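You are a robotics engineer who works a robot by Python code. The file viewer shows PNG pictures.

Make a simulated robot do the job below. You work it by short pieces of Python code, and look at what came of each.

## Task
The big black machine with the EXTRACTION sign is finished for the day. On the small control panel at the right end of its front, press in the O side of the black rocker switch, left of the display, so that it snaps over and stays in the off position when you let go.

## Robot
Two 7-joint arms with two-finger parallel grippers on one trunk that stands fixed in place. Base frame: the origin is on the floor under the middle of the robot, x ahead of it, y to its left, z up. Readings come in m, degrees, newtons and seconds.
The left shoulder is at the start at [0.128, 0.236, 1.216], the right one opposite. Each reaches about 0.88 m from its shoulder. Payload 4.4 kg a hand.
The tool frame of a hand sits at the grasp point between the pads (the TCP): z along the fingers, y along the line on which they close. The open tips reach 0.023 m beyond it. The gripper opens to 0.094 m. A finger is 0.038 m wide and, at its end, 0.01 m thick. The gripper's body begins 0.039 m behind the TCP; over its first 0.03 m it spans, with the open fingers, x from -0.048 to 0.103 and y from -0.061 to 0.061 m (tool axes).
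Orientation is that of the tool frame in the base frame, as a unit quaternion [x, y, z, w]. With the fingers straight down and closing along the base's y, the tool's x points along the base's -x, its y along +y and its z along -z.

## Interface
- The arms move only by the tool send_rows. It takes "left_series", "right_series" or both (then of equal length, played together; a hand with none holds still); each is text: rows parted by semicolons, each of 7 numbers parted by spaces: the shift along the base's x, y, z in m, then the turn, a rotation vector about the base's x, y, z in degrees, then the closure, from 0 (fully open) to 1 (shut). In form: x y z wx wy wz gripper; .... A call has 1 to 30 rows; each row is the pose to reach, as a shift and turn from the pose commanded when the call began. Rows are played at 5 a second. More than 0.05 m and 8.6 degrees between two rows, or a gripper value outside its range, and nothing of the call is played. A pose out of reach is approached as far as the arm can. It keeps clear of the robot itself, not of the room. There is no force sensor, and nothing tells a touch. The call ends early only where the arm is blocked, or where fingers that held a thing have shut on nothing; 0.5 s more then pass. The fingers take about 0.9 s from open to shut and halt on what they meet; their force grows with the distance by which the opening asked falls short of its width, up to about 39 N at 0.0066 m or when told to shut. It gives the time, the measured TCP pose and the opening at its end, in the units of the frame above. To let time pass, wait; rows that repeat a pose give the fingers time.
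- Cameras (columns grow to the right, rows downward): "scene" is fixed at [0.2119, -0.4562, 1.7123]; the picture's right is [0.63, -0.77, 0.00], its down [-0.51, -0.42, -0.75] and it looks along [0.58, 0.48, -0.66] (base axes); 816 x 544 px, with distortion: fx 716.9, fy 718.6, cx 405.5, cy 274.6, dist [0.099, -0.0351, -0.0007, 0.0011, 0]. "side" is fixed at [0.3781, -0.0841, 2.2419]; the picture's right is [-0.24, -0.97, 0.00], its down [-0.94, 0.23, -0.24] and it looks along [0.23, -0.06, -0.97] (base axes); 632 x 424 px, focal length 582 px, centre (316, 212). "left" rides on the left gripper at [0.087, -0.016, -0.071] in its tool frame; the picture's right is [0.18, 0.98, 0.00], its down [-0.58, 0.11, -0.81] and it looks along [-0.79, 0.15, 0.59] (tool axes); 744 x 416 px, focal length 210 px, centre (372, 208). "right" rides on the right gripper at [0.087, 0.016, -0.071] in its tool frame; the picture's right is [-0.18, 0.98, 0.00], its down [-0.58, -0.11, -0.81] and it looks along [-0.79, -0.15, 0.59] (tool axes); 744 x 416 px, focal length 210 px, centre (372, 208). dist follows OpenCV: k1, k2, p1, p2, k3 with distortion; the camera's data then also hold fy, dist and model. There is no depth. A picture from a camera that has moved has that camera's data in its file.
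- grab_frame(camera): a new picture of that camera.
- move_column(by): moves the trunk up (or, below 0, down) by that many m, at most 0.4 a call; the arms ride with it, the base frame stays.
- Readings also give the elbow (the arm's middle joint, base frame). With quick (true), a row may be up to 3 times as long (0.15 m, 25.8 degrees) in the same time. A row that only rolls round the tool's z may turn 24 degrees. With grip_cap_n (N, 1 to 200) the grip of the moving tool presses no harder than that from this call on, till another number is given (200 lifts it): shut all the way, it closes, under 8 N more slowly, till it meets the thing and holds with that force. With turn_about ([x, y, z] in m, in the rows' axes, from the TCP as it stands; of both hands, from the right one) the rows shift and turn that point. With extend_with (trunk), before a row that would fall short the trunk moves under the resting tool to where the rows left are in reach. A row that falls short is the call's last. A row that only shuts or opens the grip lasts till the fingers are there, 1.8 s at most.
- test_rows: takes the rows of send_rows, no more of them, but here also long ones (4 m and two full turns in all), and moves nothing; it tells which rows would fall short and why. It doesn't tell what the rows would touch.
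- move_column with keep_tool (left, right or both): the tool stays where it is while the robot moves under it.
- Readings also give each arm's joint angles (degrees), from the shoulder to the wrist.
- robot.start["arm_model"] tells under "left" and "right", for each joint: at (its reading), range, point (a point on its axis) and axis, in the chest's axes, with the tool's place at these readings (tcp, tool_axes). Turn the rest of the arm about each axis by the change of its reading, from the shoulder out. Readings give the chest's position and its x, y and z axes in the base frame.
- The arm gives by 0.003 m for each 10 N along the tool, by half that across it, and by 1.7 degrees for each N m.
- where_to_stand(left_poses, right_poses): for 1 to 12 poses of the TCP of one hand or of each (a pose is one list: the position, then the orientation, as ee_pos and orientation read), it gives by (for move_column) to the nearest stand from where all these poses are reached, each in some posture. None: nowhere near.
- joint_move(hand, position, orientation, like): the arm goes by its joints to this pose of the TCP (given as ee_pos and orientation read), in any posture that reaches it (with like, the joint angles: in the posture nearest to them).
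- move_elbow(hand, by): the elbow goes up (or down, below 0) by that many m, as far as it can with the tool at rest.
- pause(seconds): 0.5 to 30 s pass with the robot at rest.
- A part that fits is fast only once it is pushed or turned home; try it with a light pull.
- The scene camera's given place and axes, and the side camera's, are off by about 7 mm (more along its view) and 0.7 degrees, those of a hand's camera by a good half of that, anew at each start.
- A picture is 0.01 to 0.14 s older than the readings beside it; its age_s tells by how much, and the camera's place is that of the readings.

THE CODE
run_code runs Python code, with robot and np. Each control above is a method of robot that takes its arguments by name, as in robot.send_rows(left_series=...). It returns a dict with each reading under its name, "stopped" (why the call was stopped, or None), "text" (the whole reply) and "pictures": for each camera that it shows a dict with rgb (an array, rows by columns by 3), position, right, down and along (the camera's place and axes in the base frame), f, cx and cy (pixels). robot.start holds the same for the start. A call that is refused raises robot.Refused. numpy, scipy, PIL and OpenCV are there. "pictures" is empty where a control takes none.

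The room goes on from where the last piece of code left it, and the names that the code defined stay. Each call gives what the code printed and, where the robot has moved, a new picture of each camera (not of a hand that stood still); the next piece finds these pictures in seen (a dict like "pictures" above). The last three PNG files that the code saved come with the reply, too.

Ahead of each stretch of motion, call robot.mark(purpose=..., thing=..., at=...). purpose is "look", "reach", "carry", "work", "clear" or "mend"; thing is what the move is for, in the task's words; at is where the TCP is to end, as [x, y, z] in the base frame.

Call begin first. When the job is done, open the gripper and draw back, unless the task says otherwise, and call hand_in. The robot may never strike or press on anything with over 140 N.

Request:
begin()

```text
The code runs in /workdir/runs/start0.
time: 0.0
left_ee_pos: [0.4878, 0.0548, 1.2439]
left_orientation: [-0.001, 1.0, 0.0, 0.0]
left_gripper_width: 0.0944
left_joint angles: [106.5, 52.1, -56.4, 114.0, 111.4, -103.9, 89.9]
left_elbow: [0.4568, 0.3889, 1.3107]
right_ee_pos: [0.407, -0.3415, 1.2174]
right_orientation: [0.0, 1.0, -0.001, 0.0]
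right_gripper_width: 0.0943
right_joint angles: [48.6, 100.0, -6.1, 131.7, -61.6, 103.4, -124.1]
right_elbow: [0.195, -0.6037, 1.2862]
trunk travel left (down, up): [-0.206, 0.183]
chest position: [0.0821, 0.0008, 1.1967]
chest axes: [[0.9795, 0.0, -0.2015], [0.0, 1.0, 0.0], [0.2015, 0.0, 0.9795]]
at 0 s; pictures: scene, right, left, side
```

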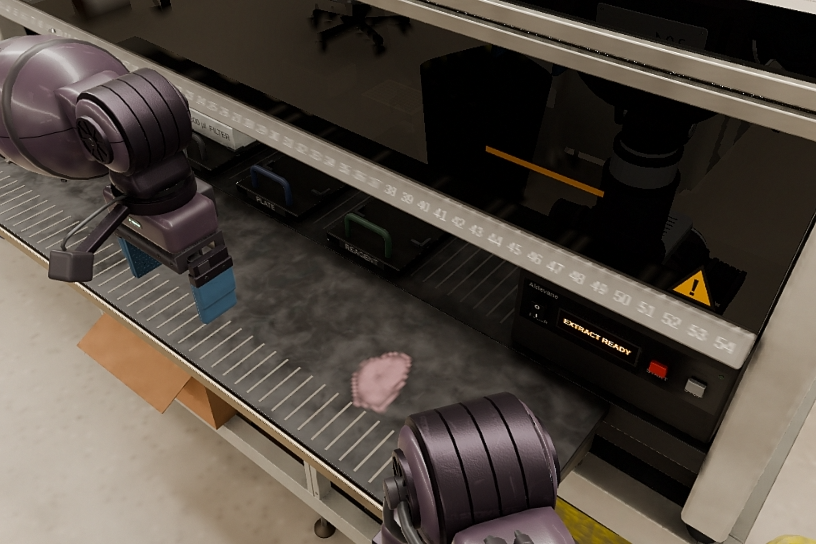

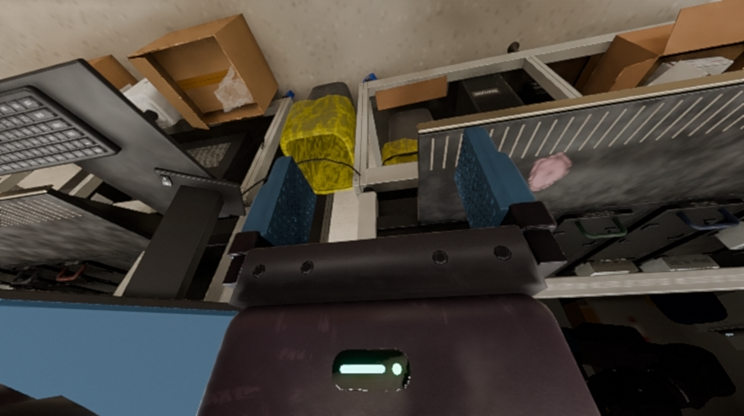

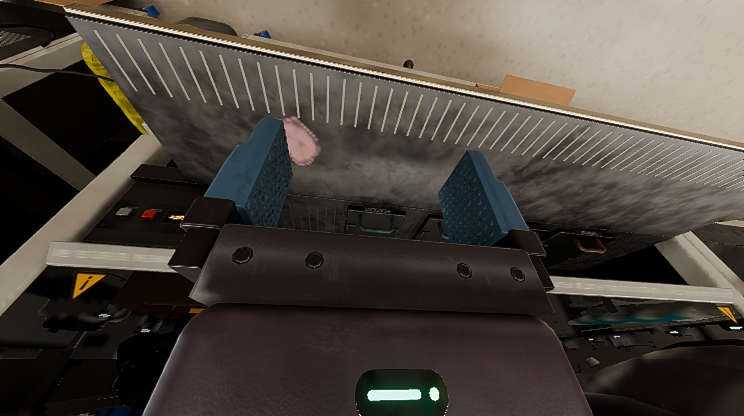

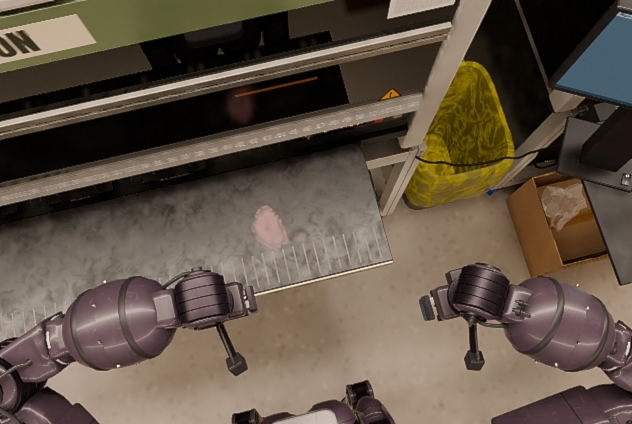

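```python
from PIL import Image
import cv2
print(robot.start.keys())
print(robot.start['arm_model'])
P=robot.start['pictures']
for k,v in P.items():
    print(k,{a:(b if a!='rgb' else b.shape) for a,b in v.items()})
def crop(p,box,s,name,gamma=1.0):
    im=p['rgb'][box[1]:box[3],box[0]:box[2]].astype(float)/255
    im=(im**gamma*255).astype(np.uint8)
    im=cv2.resize(im,None,fx=s,fy=s,interpolation=cv2.INTER_CUBIC)
    Image.fromarray(im).save(name)
crop(P['scene'],(500,250,740,450),5,'a.png',0.6)
crop(P['side'],(290,70,450,200),7,'b.png',0.6)
crop(P['left'],(40,150,240,310),5,'c.png',0.6)
```

```text
dict_keys(['stopped', 'text', 'time', 'left_ee_pos', 'left_orientation', 'left_gripper_width', 'left_joint angles', 'left_elbow', 'right_ee_pos', 'right_orientation', 'right_gripper_width', 'right_joint angles', 'right_elbow', 'trunk travel left (down, up)', 'chest position', 'chest axes', 'pictures', 'arm_model'])
{'left': {'at': [106.48, 52.12, -56.43, 114.04, 111.38, -103.93, 89.88], 'range': [[-66.0, 170.0], [-23.0, 147.0], [-147.0, 147.0], [2.0, 144.0], [-164.0, 164.0], [-115.0, 115.0], [-172.0, 172.0]], 'point': [[0.02, 0.1708, 0.0], [0.041, 0.2365, 0.0268], [0.1293, 0.2902, 0.0708], [0.3448, 0.3886, 0.1871], [0.3664, 0.2842, 0.2302], [0.3557, 0.0561, 0.2859], [0.3667, 0.0561, 0.232]], 'axis': [[0.0, -0.9553, -0.2955], [-0.2837, -0.2834, 0.9161], [-0.7862, -0.4783, -0.3914], [0.5399, -0.2235, -0.8115], [0.0457, 0.9705, -0.2369], [-0.9795, -0.003, -0.2016], [-0.2016, 0.0005, 0.9795]], 'slides': [False, False, False, False, False, False, False], 'tcp': [0.3883, 0.056, 0.1272], 'tool_axes': [[-0.9795, -0.0009, -0.2016], [-0.0008, 1.0, -0.0006], [0.2016, -0.0005, -0.9795]]}, 'right': {'at': [48.56, 100.04, -6.06, 131.72, -61.58, 103.38, -124.11], 'range': [[-66.0, 170.0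], [-23.0, 147.0], [-147.0, 147.0], [2.0, 144.0], [-164.0, 164.0], [-115.0, 115.0], [-172.0, 172.0]], 'point': [[0.02, -0.1708, 0.0], [0.0364, -0.2426, 0.0071], [0.0469, -0.3518, 0.0312], [0.0947, -0.5999, 0.1077], [0.1664, -0.5293, 0.1635], [0.281, -0.34, 0.2426], [0.292, -0.34, 0.1887]], 'axis': [[0.0, -0.9553, 0.2955], [-0.6618, -0.2215, -0.7162], [0.0933, -0.9723, 0.2145], [-0.6697, 0.0982, 0.7361], [0.4878, 0.8055, 0.3365], [-0.8111, 0.5607, -0.1663], [0.2009, 0.0002, -0.9796]], 'slides': [False, False, False, False, False, False, False], 'tcp': [0.3135, -0.34, 0.0839], 'tool_axes': [[-0.9796, -0.0001, -0.2009], [-0.0001, 1.0, 0.0002], [0.2009, 0.0002, -0.9796]]}}
scene {'position': array([ 0.2119, -0.4562,  1.7123]), 'right': array([ 0.6334, -0.7738,  0.    ]), 'down': array([-0.5098, -0.4173, -0.7523]), 'along': array([ 0.5821,  0.4765, -0.6588]), 'f': 716.9, 'cx': 405.5, 'cy': 274.6, 'fy': 718.6, 'dist': array([ 0.099 , -0.0351, -0.0007,  0.0011,  0.    ]), 'model': 'radial', 'age_s': 0.092, 'rgb': (544, 816, 3)}
right {'position': array([ 0.32  , -0.3231,  1.2869]), 'right': array([1.840e-01, 9.829e-01, 4.000e-04]), 'down': array([ 0.5824, -0.1093,  0.8056]), 'along': array([ 0.7918, -0.148 , -0.5925]), 'f': 210.1, 'cx': 372.0, 'cy': 208.0, 'age_s': 0.037, 'rgb': (416, 744, 3)}
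left {'position': array([0.4016, 0.0395, 1.3155]), 'right': array([-1.866e-01,  9.824e-01, -6.000e-04]), 'down': array([0.5803, 0.1107, 0.8068]), 'along': array([ 0.7928,  0.1502, -0.5908]), 'f': 210.1, 'cx': 372.0, 'cy': 208.0, 'age_s': 0.024, 'rgb': (416, 744, 3)}
side {'position': array([ 0.3781, -0.0841,  2.2419]), 'right': array([-0.2357, -0.9718,  0.    ]), 'down': array([-0.9432,  0.2287, -0.2411]), 'along': array([ 0.2343, -0.0568, -0.9705]), 'f': 582.5, 'cx': 316.0, 'cy': 212.0, 'age_s': 0.08, 'rgb': (424, 632, 3)}
at 0 s; pictures: a.png, b.png, c.png
```

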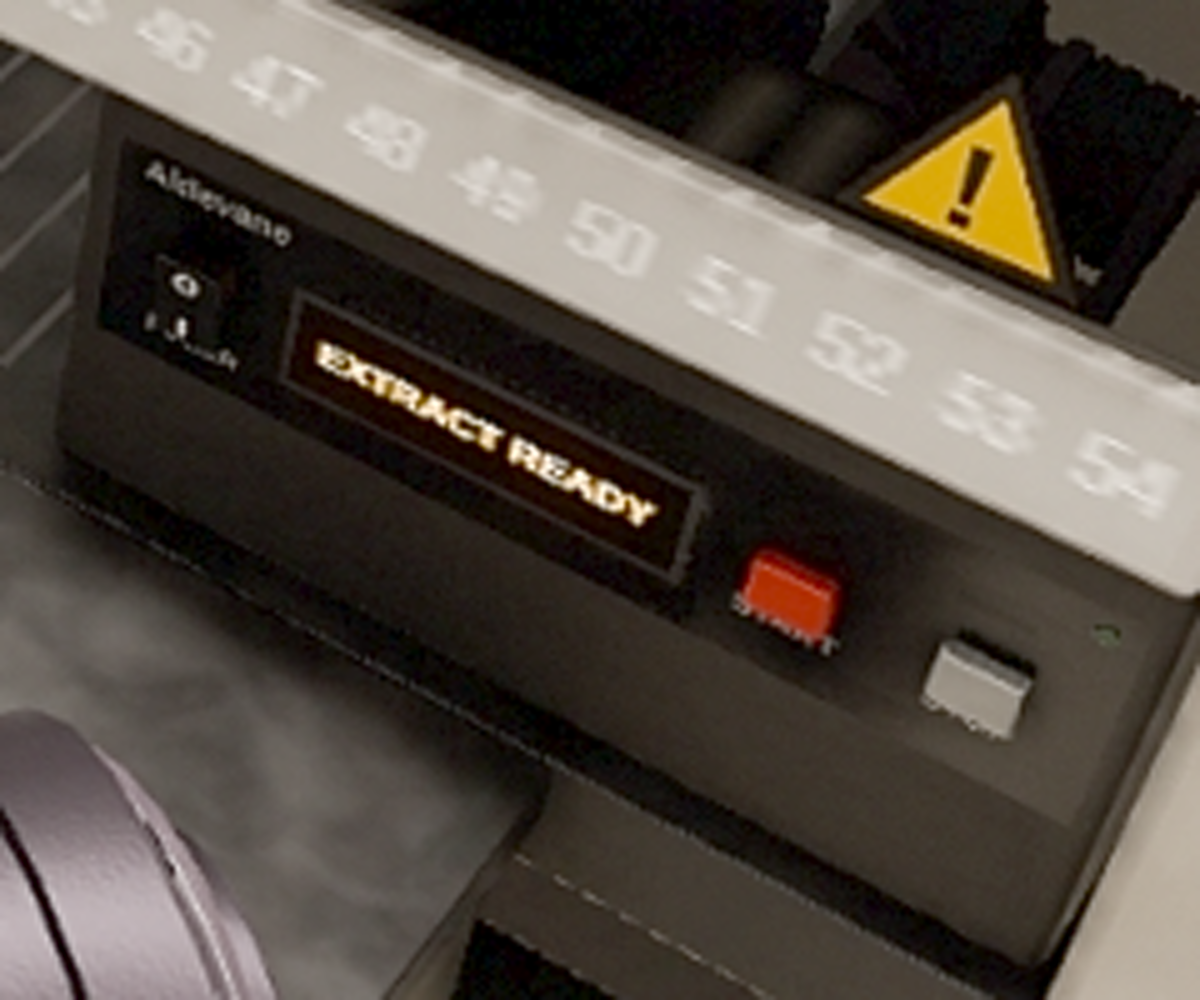

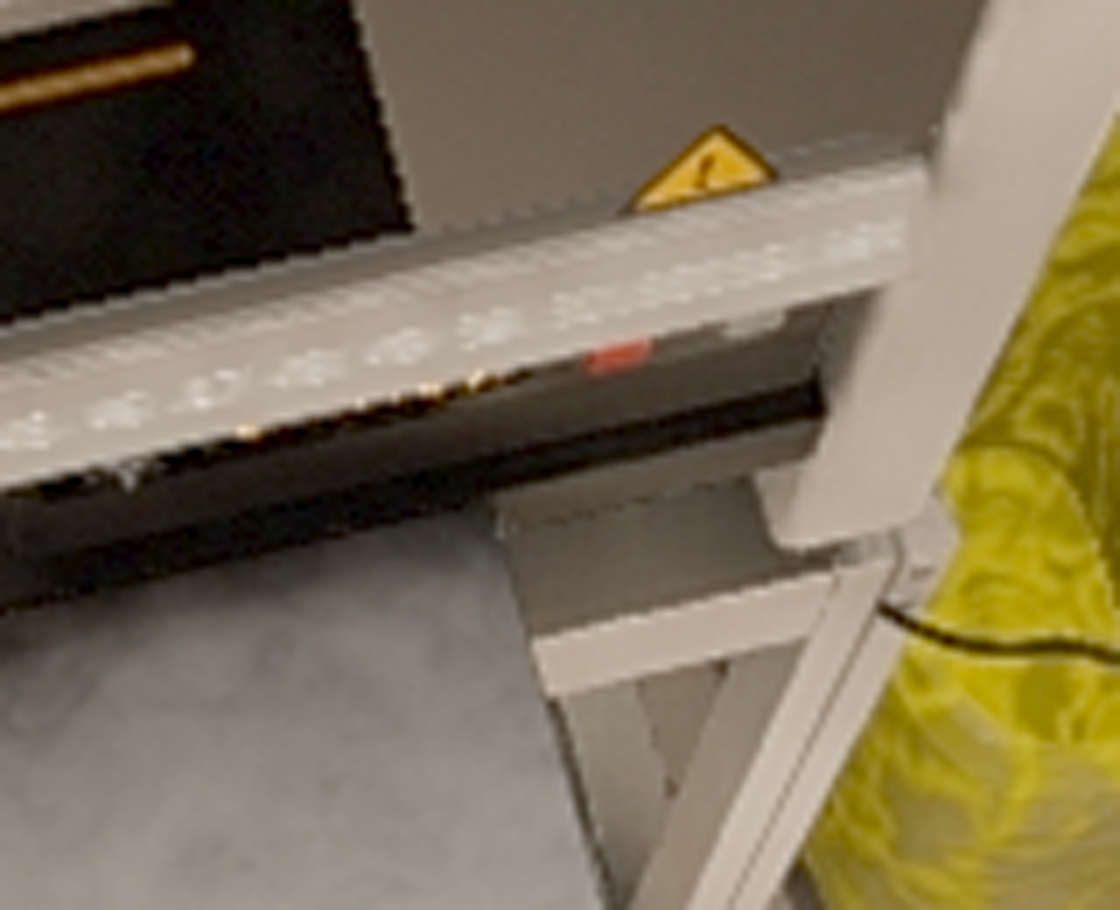

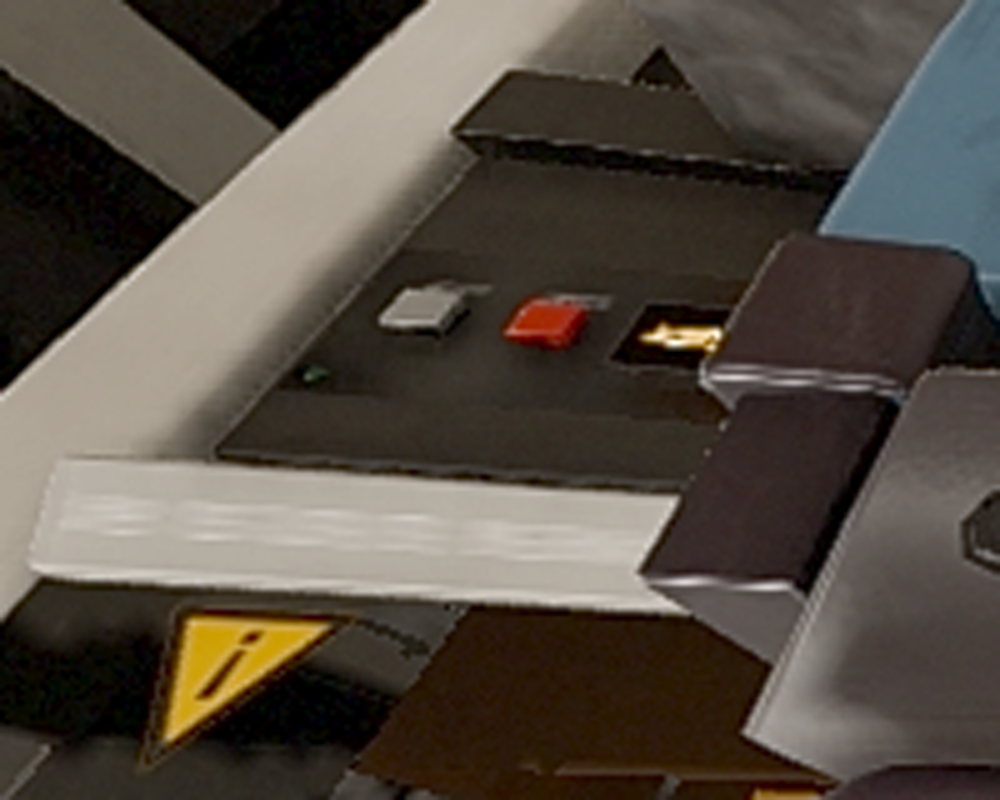

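```python
def ray(p,uv):
    u,v=uv
    if 'dist' in p:
        K=np.array([[p['f'],0,p['cx']],[0,p['fy'],p['cy']],[0,0,1]])
        x,y=cv2.undistortPoints(np.array([[[u,v]]],float),K,np.array(p['dist']))[0,0]
    else:
        x,y=(u-p['cx'])/p['f'],(v-p['cy'])/p['f']
    d=x*np.array(p['right'])+y*np.array(p['down'])+np.array(p['along'])
    return np.array(p['position']),d/np.linalg.norm(d)
def tri(obs):
    A=np.zeros((3,3));b=np.zeros(3);rs=[]
    for p,uv in obs:
        o,d=ray(p,uv);M=np.eye(3)-np.outer(d,d);A+=M;b+=M@o;rs.append((o,M))
    X=np.linalg.solve(A,b)
    return X,[round(float(np.linalg.norm(M@(X-o))),4) for o,M in rs]
def proj(p,X):
    d=np.array(X)-p['position'];x,y,z=d@p['right'],d@p['down'],d@p['along']
    if 'dist' in p:
        K=np.array([[p['f'],0,p['cx']],[0,p['fy'],p['cy']],[0,0,1]])
        return cv2.projectPoints(np.array([[x,y,z]]),np.zeros(3),np.zeros(3),K,np.array(p['dist']))[0][0,0]
    return np.array([p['cx']+p['f']*x/z,p['cy']+p['f']*y/z])
def plane(p,uv,X0,n):
    o,d=ray(p,uv);return o+d*((np.array(X0)-o)@n)/(d@n)
np.set_printoptions(precision=4,suppress=True)
S,D,L,Rr=P['scene'],P['side'],P['left'],P['right']
a=lambda x,y:(500+x/5-.5,250+y/5-.5)
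b=lambda x,y:(290+x/7-.5,70+y/7-.5)
c=lambda x,y:(40+x/5-.5,150+y/5-.5)
print('red',tri([(S,a(790,600)),(D,b(618,358)),(L,c(540,322))]))
print('grey',tri([(S,a(975,695)),(D,b(752,322)),(L,c(420,308))]))
print('tri top',tri([(S,a(1005,98)),(D,b(718,130)),(L,c(155,760))]))
print('led',tri([(S,a(1105,633)),(L,c(315,375))]))
print('Y',tri([(S,a(655,510)),(L,c(645,338))]))
print('rail bottom corner',tri([(S,a(1190,597)),(L,c(62,460))]))
print('stain',tri([(S,(380,380)),(D,(269,227)),(L,(301,141)),(Rr,(549,171))]))
print('shelf corner',tri([(D,(393,261)),(L,(66,12)),(Rr,(418,128))]))
print('shelf back corner',tri([(D,b(493,500)),(S,a(550,765))]))
crop(S,(518,285,568,335),18,'a.png',0.5)
```

```text
red (array([ 0.8208, -0.3289,  1.0826]), [0.002, 0.002, 0.0036])
grey (array([ 0.8227, -0.3718,  1.0806]), [0.002, 0.0021, 0.0039])
tri top (array([ 0.8154, -0.3374,  1.2439]), [0.0005, 0.0018, 0.0022])
led (array([ 0.825 , -0.3902,  1.1117]), [0.003, 0.003])
Y (array([ 0.8237, -0.2945,  1.0843]), [0.0033, 0.0033])
rail bottom corner (array([ 0.7941, -0.4045,  1.1625]), [0.0019, 0.0019])
stain (array([ 0.6651, -0.0437,  0.9902]), [0.0032, 0.0082, 0.0049, 0.005])
shelf corner (array([ 0.5283, -0.2913,  0.9907]), [0.0065, 0.0029, 0.0074])
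shelf back corner (array([ 0.8136, -0.291 ,  1.0035]), [0.0012, 0.0012])
at 0 s; pictures: a.png
```

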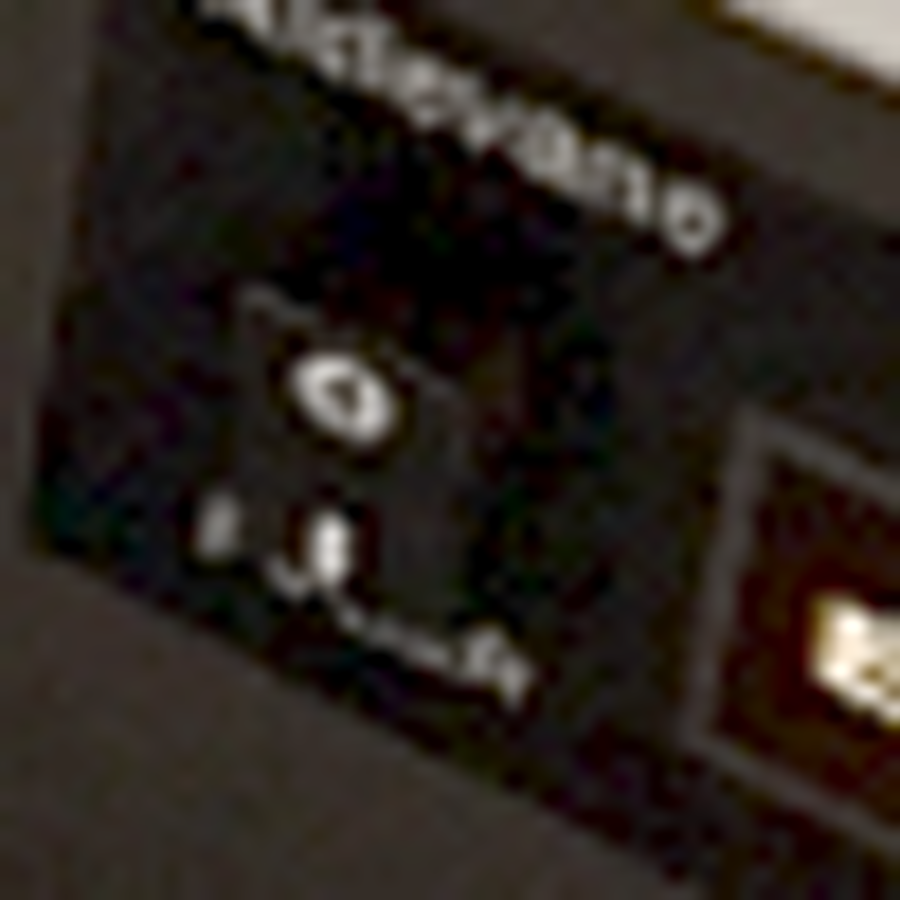

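```python
e=lambda x,y:(518+x/18-.5,285+y/18-.5)
ex=np.array([1.,0,0]);ez=np.array([0,0,1.])
for x in (0.812,0.818,0.825):
    print(x,'O',plane(S,e(343,397),[x,0,0],ex),'I',plane(S,e(330,548),[x,0,0],ex),'TL',plane(S,e(243,292),[x,0,0],ex),'TR',plane(S,e(460,392),[x,0,0],ex))
for n,uv in dict(plateTL=a(122,140),plateBL=a(98,325),plateBR=a(1070,828),dispTL=a(298,290),dispBL=a(278,380),dispTR=a(705,487),dispBR=a(680,585),boxBL=a(55,445),boxBR=a(1045,968),boxTL=a(105,92)).items():
    print(n,plane(S,uv,[0.826,0,0],ex))
# rail direction
for uv in [(0,208),(200,160),(412,112)]:
    print('rail',plane(D,uv,[0,0,1.1625],ez))
for uv in [a(0,38),a(1190,597),(240,132)]:
    print('rail',plane(S,uv,[0,0,1.1625],ez))
for uv in [(393,263),(260,294),(120,328)]:
    print('shelf',plane(D,uv,[0,0,.995],ez))
print(tri([(S,e(330,548)),(D,b(127,476))]))
```

```text
0.812 O [ 0.812  -0.1742  1.0968] I [ 0.812  -0.1751  1.0829] TL [ 0.812  -0.1656  1.1015] TR [ 0.812  -0.1826  1.1024]
0.818 O [ 0.818  -0.1714  1.0907] I [ 0.818  -0.1723  1.0766] TL [ 0.818  -0.1627  1.0954] TR [ 0.818  -0.1799  1.0963]
0.825 O [ 0.825  -0.1681  1.0835] I [ 0.825  -0.169   1.0693] TL [ 0.825  -0.1593  1.0883] TR [ 0.825  -0.1767  1.0892]
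plateTL [ 0.826  -0.1444  1.1184]
plateBL [ 0.826  -0.1452  1.0545]
plateBR [ 0.826  -0.3983  1.0555]
dispTL [ 0.826  -0.1973  1.0989]
dispBL [ 0.826  -0.1966  1.0672]
dispTR [ 0.826  -0.3026  1.1006]
dispBR [ 0.826  -0.3037  1.0678]
boxBL [ 0.826  -0.1376  1.0044]
boxBR [ 0.826  -0.4051  1.0098]
boxTL [ 0.826  -0.1379  1.1306]
rail [0.7888 0.4382 1.1625]
rail [0.7938 0.0482 1.1625]
rail [ 0.7933 -0.3818  1.1625]
rail [ 0.7933 -0.1254  1.1625]
rail [ 0.7966 -0.4038  1.1625]
rail [0.7902 0.3357 1.1625]
shelf [ 0.5297 -0.2919  0.995 ]
shelf [0.5323 0.0013 0.995 ]
shelf [0.5321 0.3024 0.995 ]
(array([ 0.8219, -0.1723,  1.0743]), [0.0019, 0.0019])
at 0 s; pictures: none, as the robot has not moved
```

```python
crop(S,(30,150,270,350),5,'a.png',0.7)
crop(D,(400,240,632,400),5,'b.png',0.7)
crop(Rr,(200,100,600,350),3,'c.png',0.7)
from scipy.spatial.transform import Rotation as Rot
st=robot.start
Rl=Rot.from_quat(st['left_orientation']).as_matrix();pl=np.array(st['left_ee_pos'])
for q in [(0.019,-0.057,0.023),(-0.019,-0.057,0.023),(0.019,-0.047,0.023),(0,-0.061,-0.039)]:
    print(q,(proj(S,pl+Rl@np.array(q))-[30,150]+.5)*5)
R0=Rot.from_quat(st['right_orientation']).as_matrix();p0=np.array(st['right_ee_pos'])
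for q in [(0.019,-0.047,0.023),(-0.019,-0.047,0.023),(0.019,0.047,0.023),(-0.019,0.047,0.023),(0.019,0.057,0.023)]:
    print(q,(proj(Rr,p0+R0@np.array(q))-[200,100]+.5)*3)
```

```text
(0.019, -0.057, 0.023) [893.8362 883.4959]
(-0.019, -0.057, 0.023) [1048.0103  776.5631]
(0.019, -0.047, 0.023) [859.9253 860.1189]
(0, -0.061, -0.039) [929.965  595.3082]
(0.019, -0.047, 0.023) [241.1857 177.9643]
(-0.019, -0.047, 0.023) [326.925  301.9027]
(0.019, 0.047, 0.023) [762.0745  95.5802]
(-0.019, 0.047, 0.023) [740.1389 250.6499]
(0.019, 0.057, 0.023) [825.7019  85.5169]
at 0 s; pictures: a.png, b.png, c.png
```

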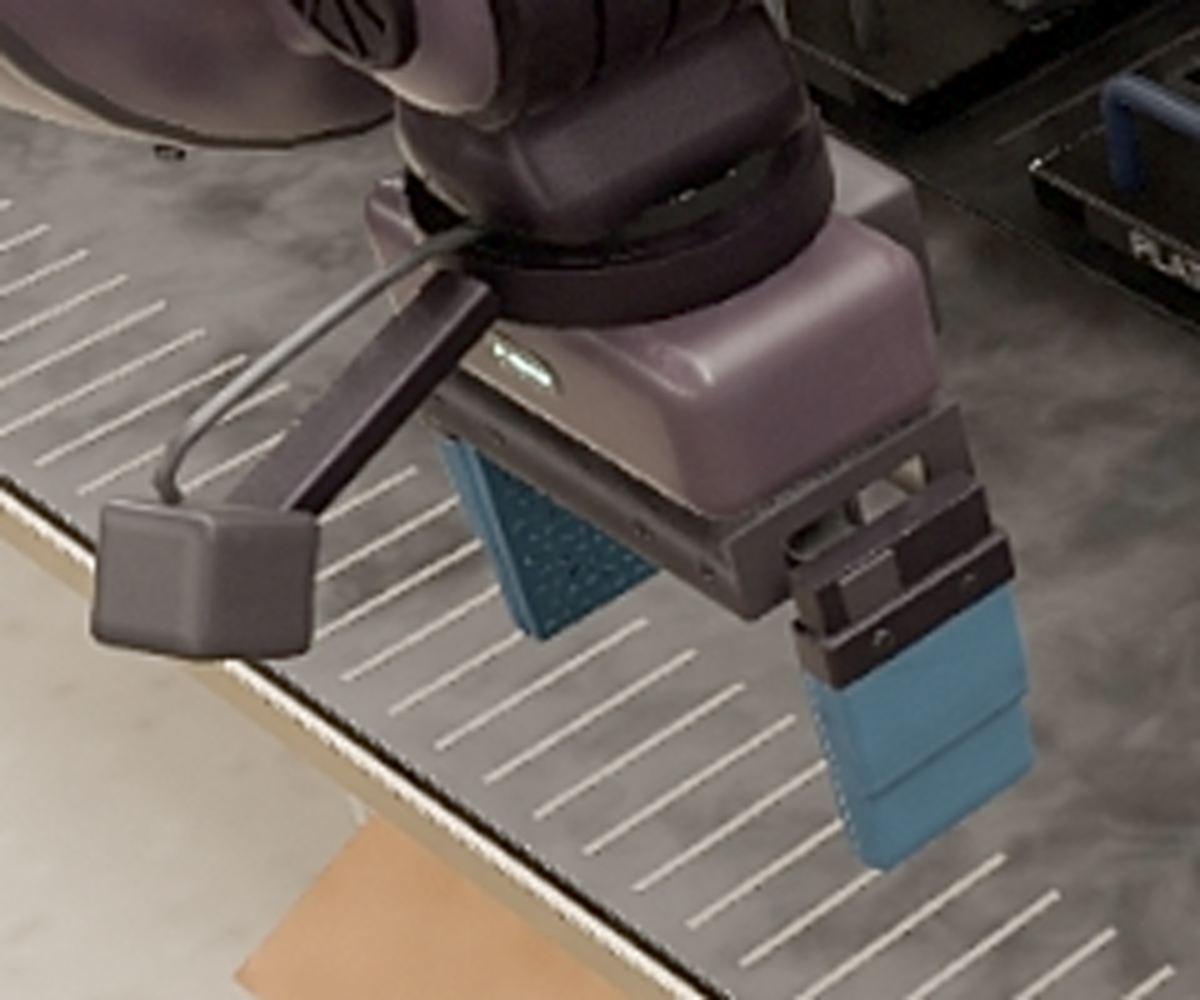

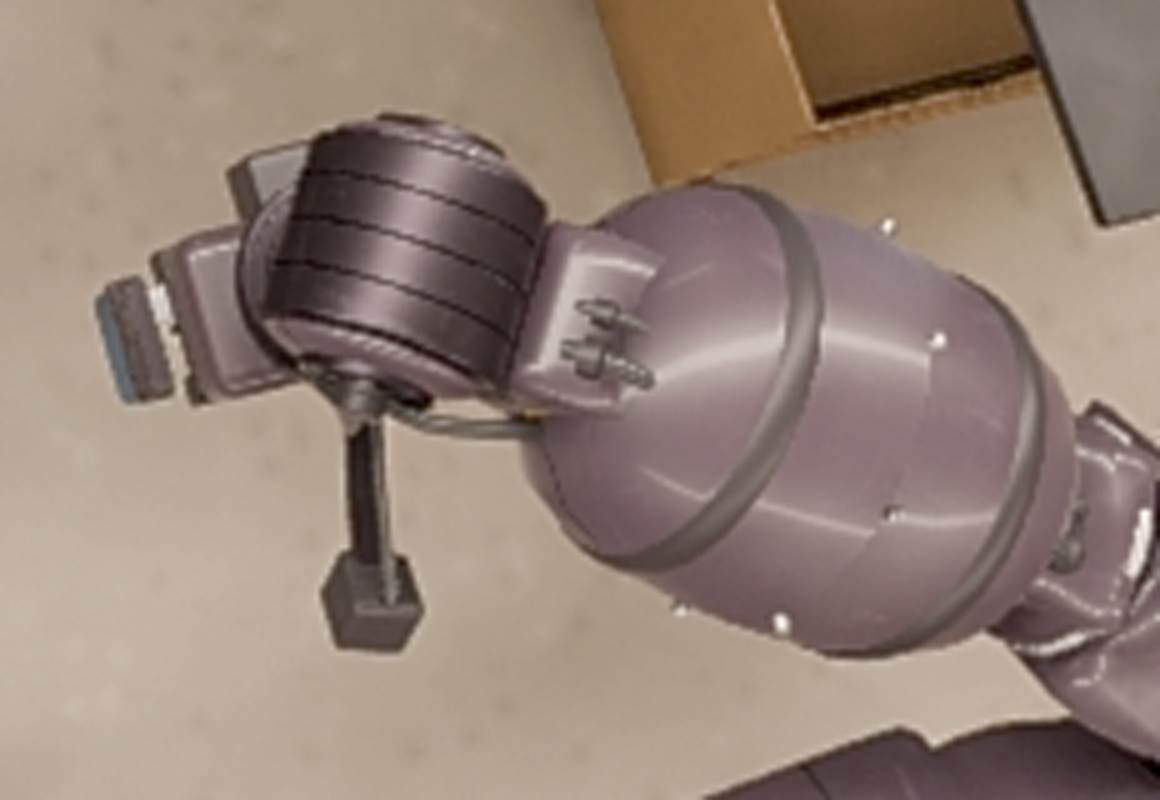

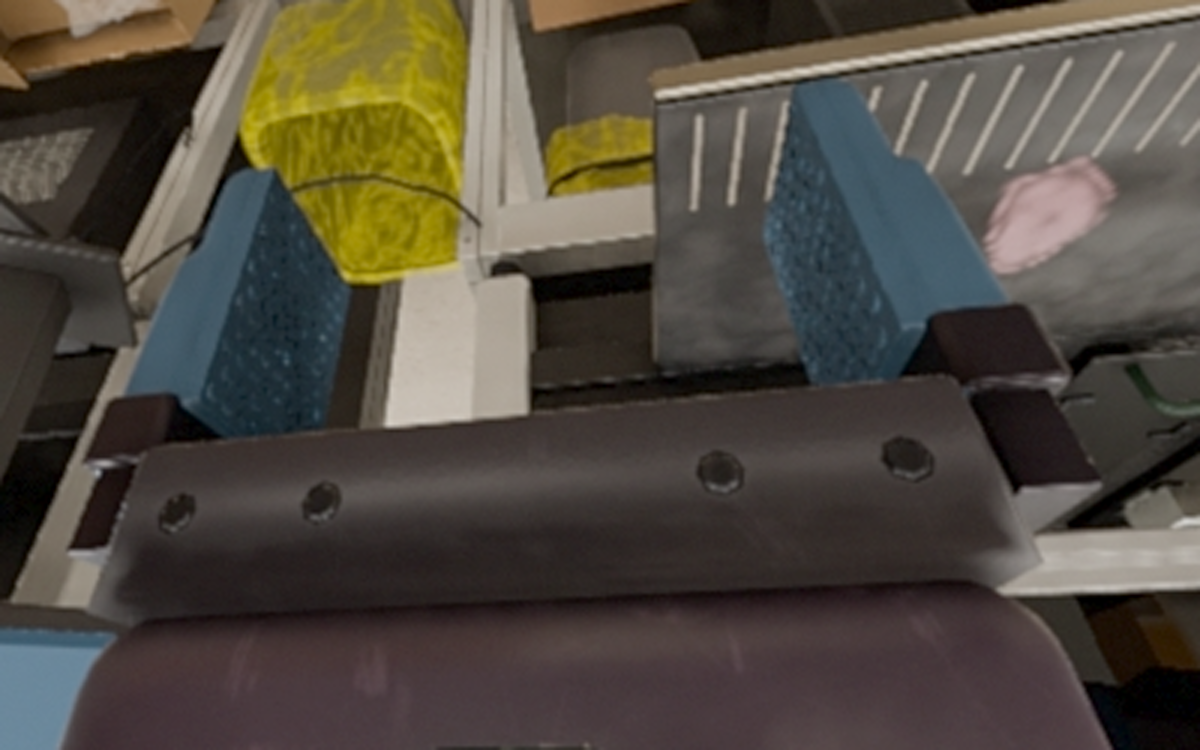

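```python
from scipy.optimize import least_squares
def Rtool(pitch,yaw,side):
    z=np.array([1.,0,0]);x=np.array([0,side,0.]);y=np.cross(z,x)
    return Rot.from_euler('ZY',[yaw,pitch],degrees=True).as_matrix()@np.c_[x,y,z]
m=st['arm_model']['right'];C=np.array(st['chest axes']).T;cp=np.array(st['chest position'])
def fk(q):
    T=np.eye(4);pts=[]
    for i in range(7):
        ax=np.array(m['axis'][i]);pt=np.array(m['point'][i])
        pts.append(cp+C@(T[:3,:3]@pt+T[:3,3]))
        R=Rot.from_rotvec(ax/np.linalg.norm(ax)*np.radians(q[i]-m['at'][i])).as_matrix()
        Ti=np.eye(4);Ti[:3,:3]=R;Ti[:3,3]=pt-R@pt;T=T@Ti
    return cp+C@(T[:3,:3]@np.array(m['tcp'])+T[:3,3]),C@T[:3,:3]@np.array(m['tool_axes']).T,np.array(pts)
print(fk(m['at'])[:2])
def ik(p,R,q0):
    f=lambda q:np.r_[(fk(q)[0]-p)*100,Rot.from_matrix(fk(q)[1]@R.T).as_rotvec()*20,(q-q0)*0.002]
    return least_squares(f,q0).x
def fmt(rows): return '; '.join(' '.join(f'{v:.5f}' for v in r) for r in rows)
O=np.array([0.818,-0.171,1.090])
for side,yaw in ((-1,12),(1,0),(1,12),(1,-10)):
    R1=Rtool(20,yaw,side);p1=O-R1[:,2]*(0.023+0.07)-[0,0,0.01]
    rv=Rot.from_matrix(R1@R0.T).as_rotvec();q=np.array(m['at']);rows=[]
    for s in np.linspace(0,1,17)[1:]:
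        q=ik(p0+s*(p1-p0),Rot.from_rotvec(rv*s).as_matrix()@R0,q)
        rows.append(np.r_[s*(p1-p0),np.degrees(rv*s),s])
    print(side,yaw,np.degrees(np.linalg.norm(rv)),q.round(0),fk(q)[2][3],fk(q)[2][5])
    print(robot.test_rows(right_series=fmt(rows))['text'])
```

```text
(array([ 0.4061, -0.3392,  1.2157]), array([[-1.    , -0.0001, -0.0006],
       [-0.0001,  1.    ,  0.0002],
       [ 0.0006,  0.0002, -1.    ]]))
-1 12 117.88877857092862 [  69.   63.  -53.  111. -159.   53. -202.] [ 0.3849 -0.5044  1.1441] [ 0.5836 -0.2208  1.1672]
right hand would fall short: row 16 (row 16: joint 5, 7 at its end (1 is at the shoulder); short by 0.003 m and 1.0 degrees; another posture of the arm reaches the last pose; with extend_with the robot looks for a place from which the rows are in reach)
1 0 109.26452452893508 [  57.   43.  -31.  110. -171.   74.  -36.] [ 0.3965 -0.4307  1.0262] [ 0.5784 -0.171   1.1673]
every row is in reach
1 12 100.98865181835954 [  52.   45.  -24.  110. -159.   62.  -50.] [ 0.3733 -0.4509  1.0147] [ 0.5836 -0.2208  1.1673]
every row is in reach
1 -10 116.50567187333657 [  62.   41.  -38.  108. -177.   85.  -27.] [ 0.4194 -0.4094  1.0424] [ 0.5821 -0.1294  1.1673]
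every row is in reach
at 0 s; pictures: scene, side
```

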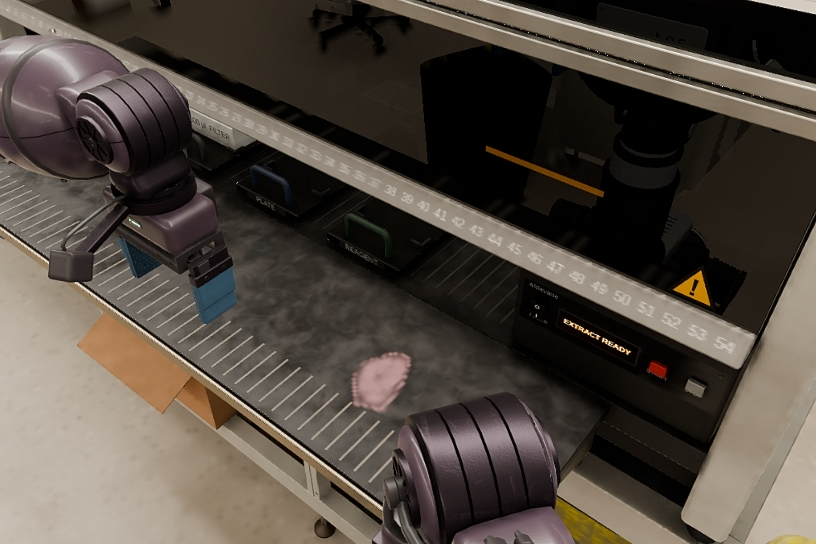

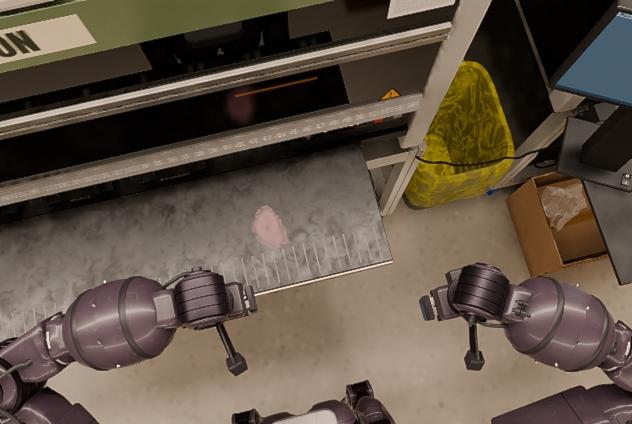

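```python
def ik_e(p,R,q0,zE):
    def f(q):
        P_,R_,pts=fk(q)
        return np.r_[(P_-p)*100,Rot.from_matrix(R_@R.T).as_rotvec()*20,(pts[3][2]-zE)*30]
    return least_squares(f,q0).x
def dshelf(X):
    lo=np.array([0.528,-0.292,0.96]);hi=np.array([0.83,1,1.0])
    return np.linalg.norm(np.maximum(0,np.maximum(lo-X,X-hi)))
for yaw in (12,5,0,-10):
  for back in (0.07,0.0):
    R1=Rtool(20,yaw,1);p1=O-R1[:,2]*(0.023+back)-[0,0,0.01]
    for zE in (0.95,1.0,1.1,1.2,1.3):
        q=ik_e(p1,R1,np.array([57,43,-31,110,-171,74,-36.]),zE);pts=fk(q)[2]
        print(yaw,back,q.round(0),pts[3].round(3),round(min(dshelf(pts[3]+s*(pts[5]-pts[3])) for s in np.linspace(0,1,11)),3))
```

```text
12 0.07 [  48.   30.  -10.  110. -162.   68.  -67.] [ 0.366 -0.382  0.95 ] 0.08
12 0.07 [  51.   42.  -21.  110. -159.   64.  -53.] [ 0.372 -0.439  1.   ] 0.105
12 0.07 [  62.   58.  -42.  111. -158.   56.  -31.] [ 0.381 -0.495  1.1  ] 0.148
12 0.07 [  80.   68.  -68.  111. -161.   50.  -10.] [ 0.39  -0.507  1.2  ] 0.167
12 0.07 [ 105.   69. -101.  111. -167.   45.   13.] [ 0.398 -0.482  1.3  ] 0.167
12 0.0 [  52.   23.   -8.   95. -165.   60.  -74.] [ 0.388 -0.332  0.95 ] 0.045
12 0.0 [  55.   36.  -23.   96. -161.   56.  -57.] [ 0.398 -0.401  1.   ] 0.072
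12 0.0 [  67.   52.  -48.   96. -159.   49.  -32.] [ 0.413 -0.458  1.1  ] 0.127
12 0.0 [  85.   60.  -76.   97. -162.   42.   -8.] [ 0.425 -0.467  1.2  ] 0.143
12 0.0 [ 108.   60. -108.   97. -170.   38.   21.] [ 0.436 -0.433  1.3  ] 0.143
5 0.07 [  49.   28.  -13.  110. -172.   73.  -60.] [ 0.374 -0.368  0.95 ] 0.078
5 0.07 [  53.   40.  -24.  111. -168.   70.  -46.] [ 0.383 -0.424  1.   ] 0.097
5 0.07 [  65.   56.  -45.  111. -164.   65.  -25.] [ 0.396 -0.479  1.1  ] 0.143
5 0.07 [  82.   65.  -70.  112. -162.   60.   -6.] [ 0.405 -0.49   1.2  ] 0.167
5 0.07 [ 106.   66. -101.  112. -164.   55.   15.] [ 0.412 -0.466  1.3  ] 0.167
5 0.0 [  52.   21.  -10.   96. -174.   63.  -67.] [ 0.391 -0.323  0.95 ] 0.045
5 0.0 [  56.   35.  -25.   96. -169.   61.  -50.] [ 0.404 -0.39   1.   ] 0.066
5 0.0 [  69.   51.  -49.   97. -165.   56.  -26.] [ 0.421 -0.447  1.1  ] 0.124
5 0.0 [  86.   58.  -76.   97. -163.   51.   -4.] [ 0.433 -0.455  1.2  ] 0.143
5 0.0 [ 108.   58. -108.   97. -165.   46.   20.] [ 0.443 -0.421  1.3  ] 0.143
0 0.07 [  50.   26.  -15.  110. -178.   76.  -56.] [ 0.38  -0.355  0.95 ] 0.076
0 0.07 [  54.   38.  -26.  110. -173.   75.  -42.] [ 0.392 -0.411  1.   ] 0.094
0 0.07 [  66.   53.  -47.  111. -167.   72.  -21.] [ 0.407 -0.465  1.1  ] 0.141
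0 0.07 [  84.   62.  -71.  111. -163.   67.   -3.] [ 0.417 -0.477  1.2  ] 0.167
0 0.07 [ 106.   63. -101.  112. -162.   61.   16.] [ 0.423 -0.452  1.3  ] 0.167
0 0.0 [  53.   20.  -11.   96. -180.   66.  -62.] [ 0.394 -0.314  0.95 ] 0.044
0 0.0 [  57.   34.  -26.   96. -174.   65.  -45.] [ 0.408 -0.381  1.   ] 0.063
0 0.0 [  70.   49.  -50.   96. -167.   62.  -22.] [ 0.427 -0.438  1.1  ] 0.122
0 0.0 [  87.   57.  -77.   97. -164.   57.   -2.] [ 0.44  -0.446  1.2  ] 0.143
0 0.0 [ 108.   56. -108.   97. -162.   52.   21.] [ 0.449 -0.411  1.3  ] 0.143
-10 0.07 [  53.   22.  -18.  108. -190.   83.  -50.] [ 0.392 -0.322  0.95 ] 0.071
-10 0.07 [  58.   34.  -29.  108. -182.   85.  -36.] [ 0.409 -0.38   1.   ] 0.083
-10 0.07 [  70.   49.  -50.  109. -171.   84.  -16.] [ 0.43  -0.434  1.1  ] 0.134
-10 0.07 [  87.   57.  -73.  109. -163.   80.    2.] [ 0.441 -0.445  1.2  ] 0.167
-10 0.07 [ 107.   58. -100.  109. -157.   74.   19.] [ 0.444 -0.419  1.3  ] 0.167
-10 0.0 [  54.   17.  -12.   94. -192.   72.  -55.] [ 0.399 -0.289  0.95 ] 0.04
-10 0.0 [  59.   31.  -27.   94. -183.   74.  -38.] [ 0.418 -0.359  1.   ] 0.06
-10 0.0 [  72.   46.  -52.   95. -172.   73.  -16.] [ 0.44  -0.416  1.1  ] 0.118
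-10 0.0 [  89.   53.  -78.   95. -163.   69.    3.] [ 0.454 -0.423  1.2  ] 0.143
-10 0.0 [ 109.   52. -108.   95. -156.   62.   22.] [ 0.46  -0.388  1.3  ] 0.143
at 0 s; pictures: none, as the robot has not moved
```

```python
print('tray corner',tri([(D,(617,283)),(Rr,(79,59))]))
print('monitor corner',tri([(D,(551,86)),(Rr,(240,303))]))
print('post foot',tri([(D,b(790,545)),(S,(682,515))]))
crop(D,(440,0,632,320),3,'a.png',0.7)
R1=Rtool(20,5,1);p1=O-R1@np.array([0,0.01,0.023+0.06])
def path(pa,Ra,pb,Rb,n,g0,g1,ease=True):
    rv=Rot.from_matrix(Rb@Ra.T).as_rotvec();rows=[]
    w=np.ones(n)
    if ease and n>=6: w[0]=w[-1]=0.35;w[1]=w[-2]=0.7
    for s in np.cumsum(w)/w.sum():
        rows.append(np.r_[s*(pb-pa),np.degrees(rv*s),g0+(g1-g0)*min(1,s*1.5)])
    return rows
rows=path(p0,R0,p1,R1,15,0,1)
print(p1,robot.test_rows(right_series=fmt(rows))['text'])
```

```text
tray corner (array([ 0.3675, -0.7969,  0.9026]), [0.0074, 0.0074])
monitor corner (array([ 0.7638, -0.6799,  1.1783]), [0.0216, 0.0216])
post foot (array([ 0.8186, -0.4118,  0.8733]), [0.0006, 0.0006])
[ 0.7369 -0.1781  1.109 ] every row is in reach
at 0 s; pictures: scene, side, a.png
```

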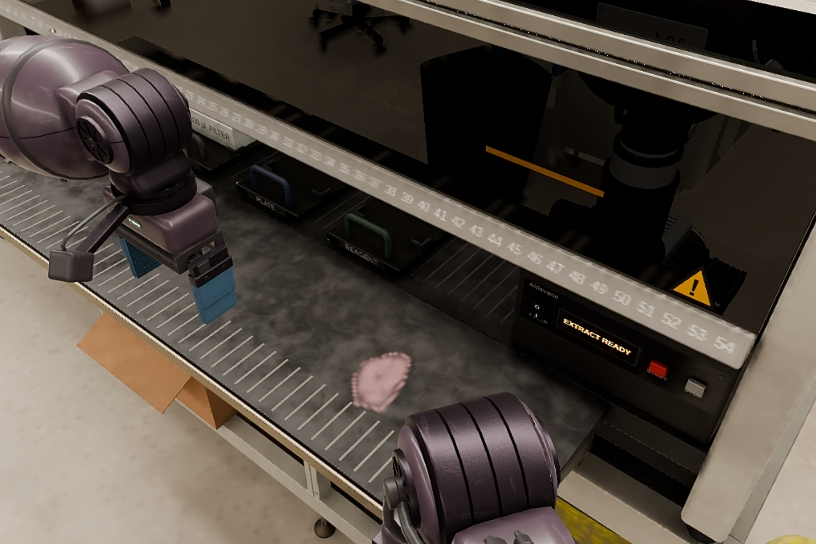

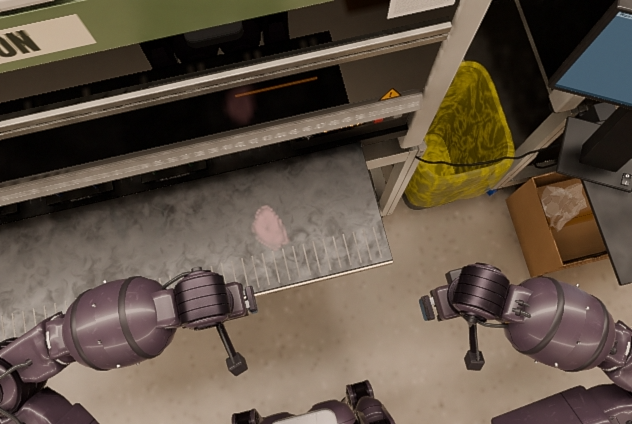

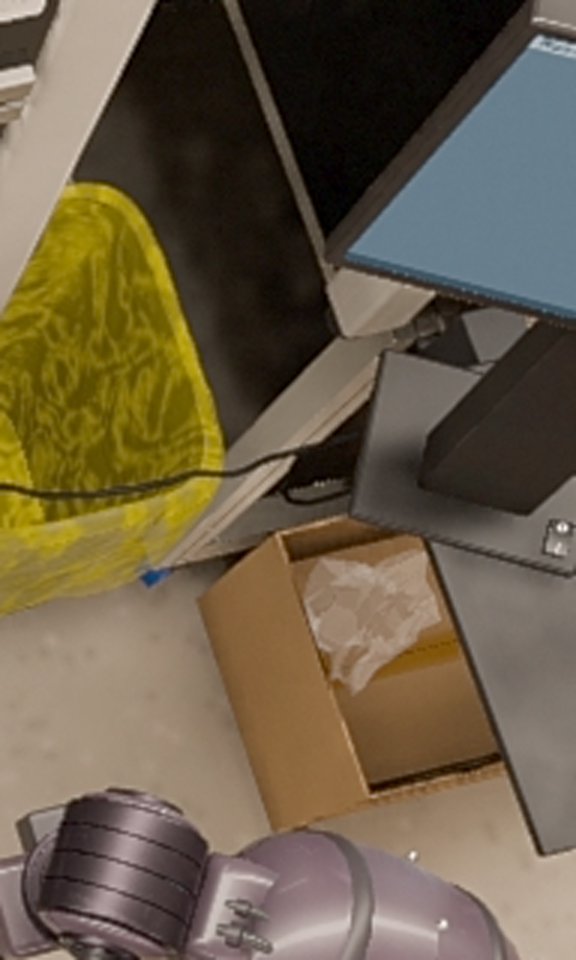

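```python
robot.mark(purpose='reach',thing='O side of the black rocker switch',at=[float(v) for v in p1])
r1=robot.send_rows(right_series=fmt(rows))
print(r1['text'])
H1=robot.grab_frame(camera='right')['pictures']['right']
u=proj(H1,O);print(u,{k:v for k,v in H1.items() if k!='rgb'})
bx1=(int(u[0])-70,int(u[1])-50,int(u[0])+70,int(u[1])+70);print(bx1)
crop(H1,bx1,8,'a.png',0.55)
```

```text
time: 4.1
left_ee_pos: [0.488, 0.0549, 1.2438]
left_orientation: [-0.001, 1.0, 0.0, 0.0]
left_gripper_width: 0.0944
left_joint angles: [106.5, 52.1, -56.4, 114.1, 111.4, -104.0, 89.9]
left_elbow: [0.4568, 0.3889, 1.3107]
right_ee_pos: [0.737, -0.1762, 1.1088]
right_orientation: [0.554, 0.603, 0.425, 0.387]
right_gripper_width: 0.0001
right_joint angles: [67.7, 56.9, -49.6, 110.2, -164.0, 64.0, -20.7]
right_elbow: [0.4018, -0.4833, 1.1162]
right joints allow a turn about the tool's z of: [200.0, -180.0]
trunk travel left (down, up): [-0.206, 0.183]
chest position: [0.0825, 0.0008, 1.1964]
chest axes: [[0.9793, 0.0, -0.2024], [0.0, 1.0, 0.0], [0.2024, 0.0, 0.9793]]
[384.3121 116.437 ] {'position': array([ 0.6685, -0.094 ,  1.1489]), 'right': array([ 0.347 , -0.1576,  0.9245]), 'down': array([-0.7429, -0.648 ,  0.1684]), 'along': array([ 0.5726, -0.7451, -0.3419]), 'f': 210.1, 'cx': 372.0, 'cy': 208.0, 'age_s': 0.037}
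(314, 66, 454, 186)
at 4 s; pictures: scene, right, side, a.png
```

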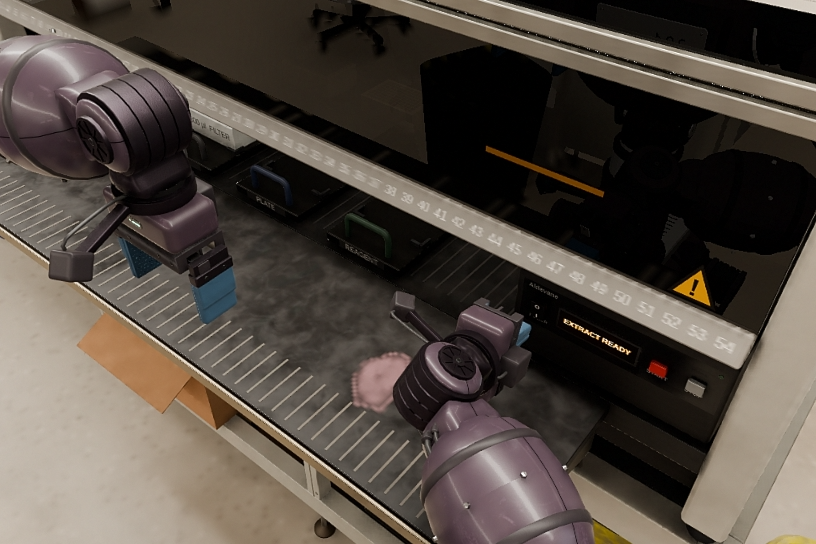

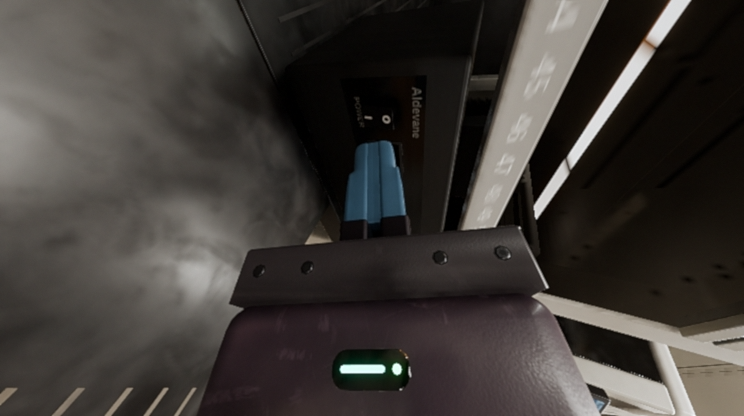

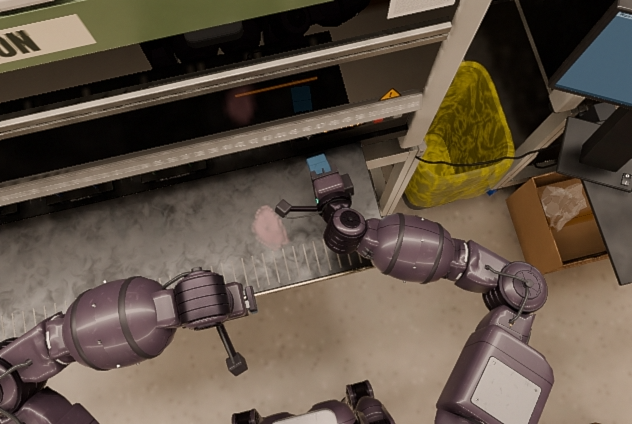

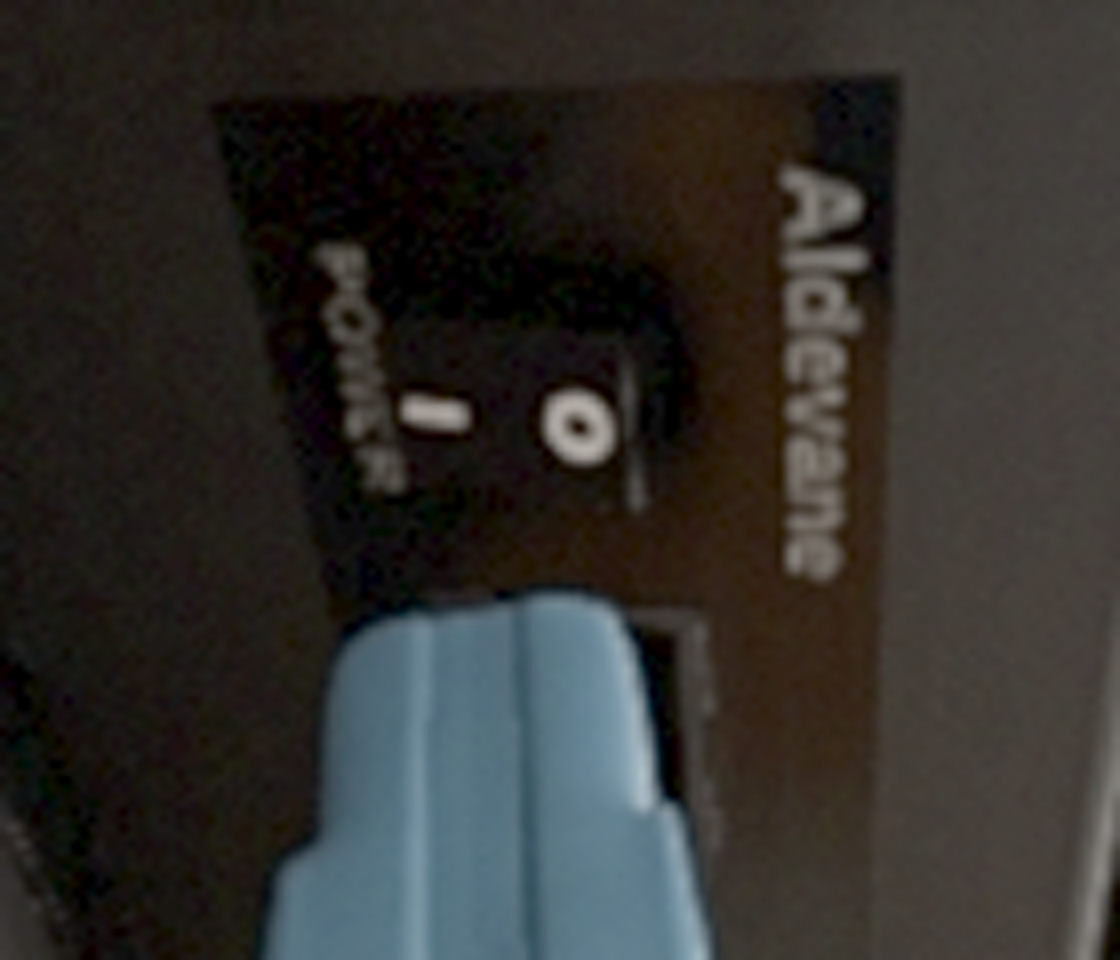

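```python
def avg(cam,n=12):
    fs=[robot.grab_frame(camera=cam)['pictures'][cam] for _ in range(n)]
    p=dict(fs[-1]);p['rgb']=np.mean([f['rgb'].astype(float) for f in fs],0);return p
def crop2(p,box,s,name,gain=4,gamma=0.7):
    im=np.clip(p['rgb'][box[1]:box[3],box[0]:box[2]].astype(float)/255*gain,0,1)**gamma
    im=cv2.resize(im,None,fx=s,fy=s,interpolation=cv2.INTER_CUBIC)
    Image.fromarray((np.clip(im,0,1)*255).astype(np.uint8)).save(name)
H1=avg('right');S1=avg('scene')
crop2(H1,(345,85,410,145),16,'a.png',6)
crop2(S1,(508,285,568,350),15,'b.png',5)
h=lambda x,y:(bx1[0]+x/8-.5,bx1[1]+y/8-.5)
for n,(us,uh) in dict(O=(e(343,397),h(579,428)),I=(e(330,548),h(436,414)),plateTL=(a(122,140),h(902,75)),plateBL=(a(98,325),h(213,103)),dispTL=(a(298,290),h(703,610)),ee=(e(692,222),h(812,560)),TR=(e(460,392),h(640,515))).items():
    print(n,tri([(S,us),(H1,uh)]))
Rm=Rot.from_quat(r1['right_orientation']).as_matrix()
print('tcp from cam',H1['position']-Rm@[0.087,0.016,-0.071], Rr['position']-R0@[0.087,0.016,-0.071])
pt=H1['position']-Rm@[0.087,0.016,-0.071]
for q in [(0.019,0.01,0.023),(0.019,0,0.023),(0.019,-0.01,0.023),(-0.019,0.01,0.023)]:
    print(q,(proj(H1,pt+Rm@np.array(q))-bx1[:2]+.5)*8,(proj(S1,pt+Rm@np.array(q))-[508,285]+.5)*15)
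```

```text
O (array([ 0.8166, -0.1721,  1.0918]), [0.0002, 0.0002])
I (array([ 0.8185, -0.1721,  1.0759]), [0.0001, 0.0001])
plateTL (array([ 0.8241, -0.1455,  1.1201]), [0.0001, 0.0001])
plateBL (array([ 0.8254, -0.1455,  1.055 ]), [0.0001, 0.0001])
dispTL (array([ 0.8254, -0.1975,  1.0999]), [0.0003, 0.0003])
ee (array([ 0.8262, -0.1907,  1.1123]), [0.0004, 0.0004])
TR (array([ 0.8164, -0.1807,  1.0974]), [0.0004, 0.0004])
tcp from cam [ 0.7372 -0.1751  1.1094] [ 0.407  -0.3392  1.2159]
(0.019, 0.01, 0.023) [564.9384 594.5874] [-104.6376  436.8273]
(0.019, 0, 0.023) [415.8886 618.2968] [-135.6636  545.5322]
(0.019, -0.01, 0.023) [270.7009 641.3918] [-166.3665  653.2296]
(-0.019, 0.01, 0.023) [627.5402 975.2644] [326.4455 631.1078]
at 4 s; pictures: a.png, b.png
```

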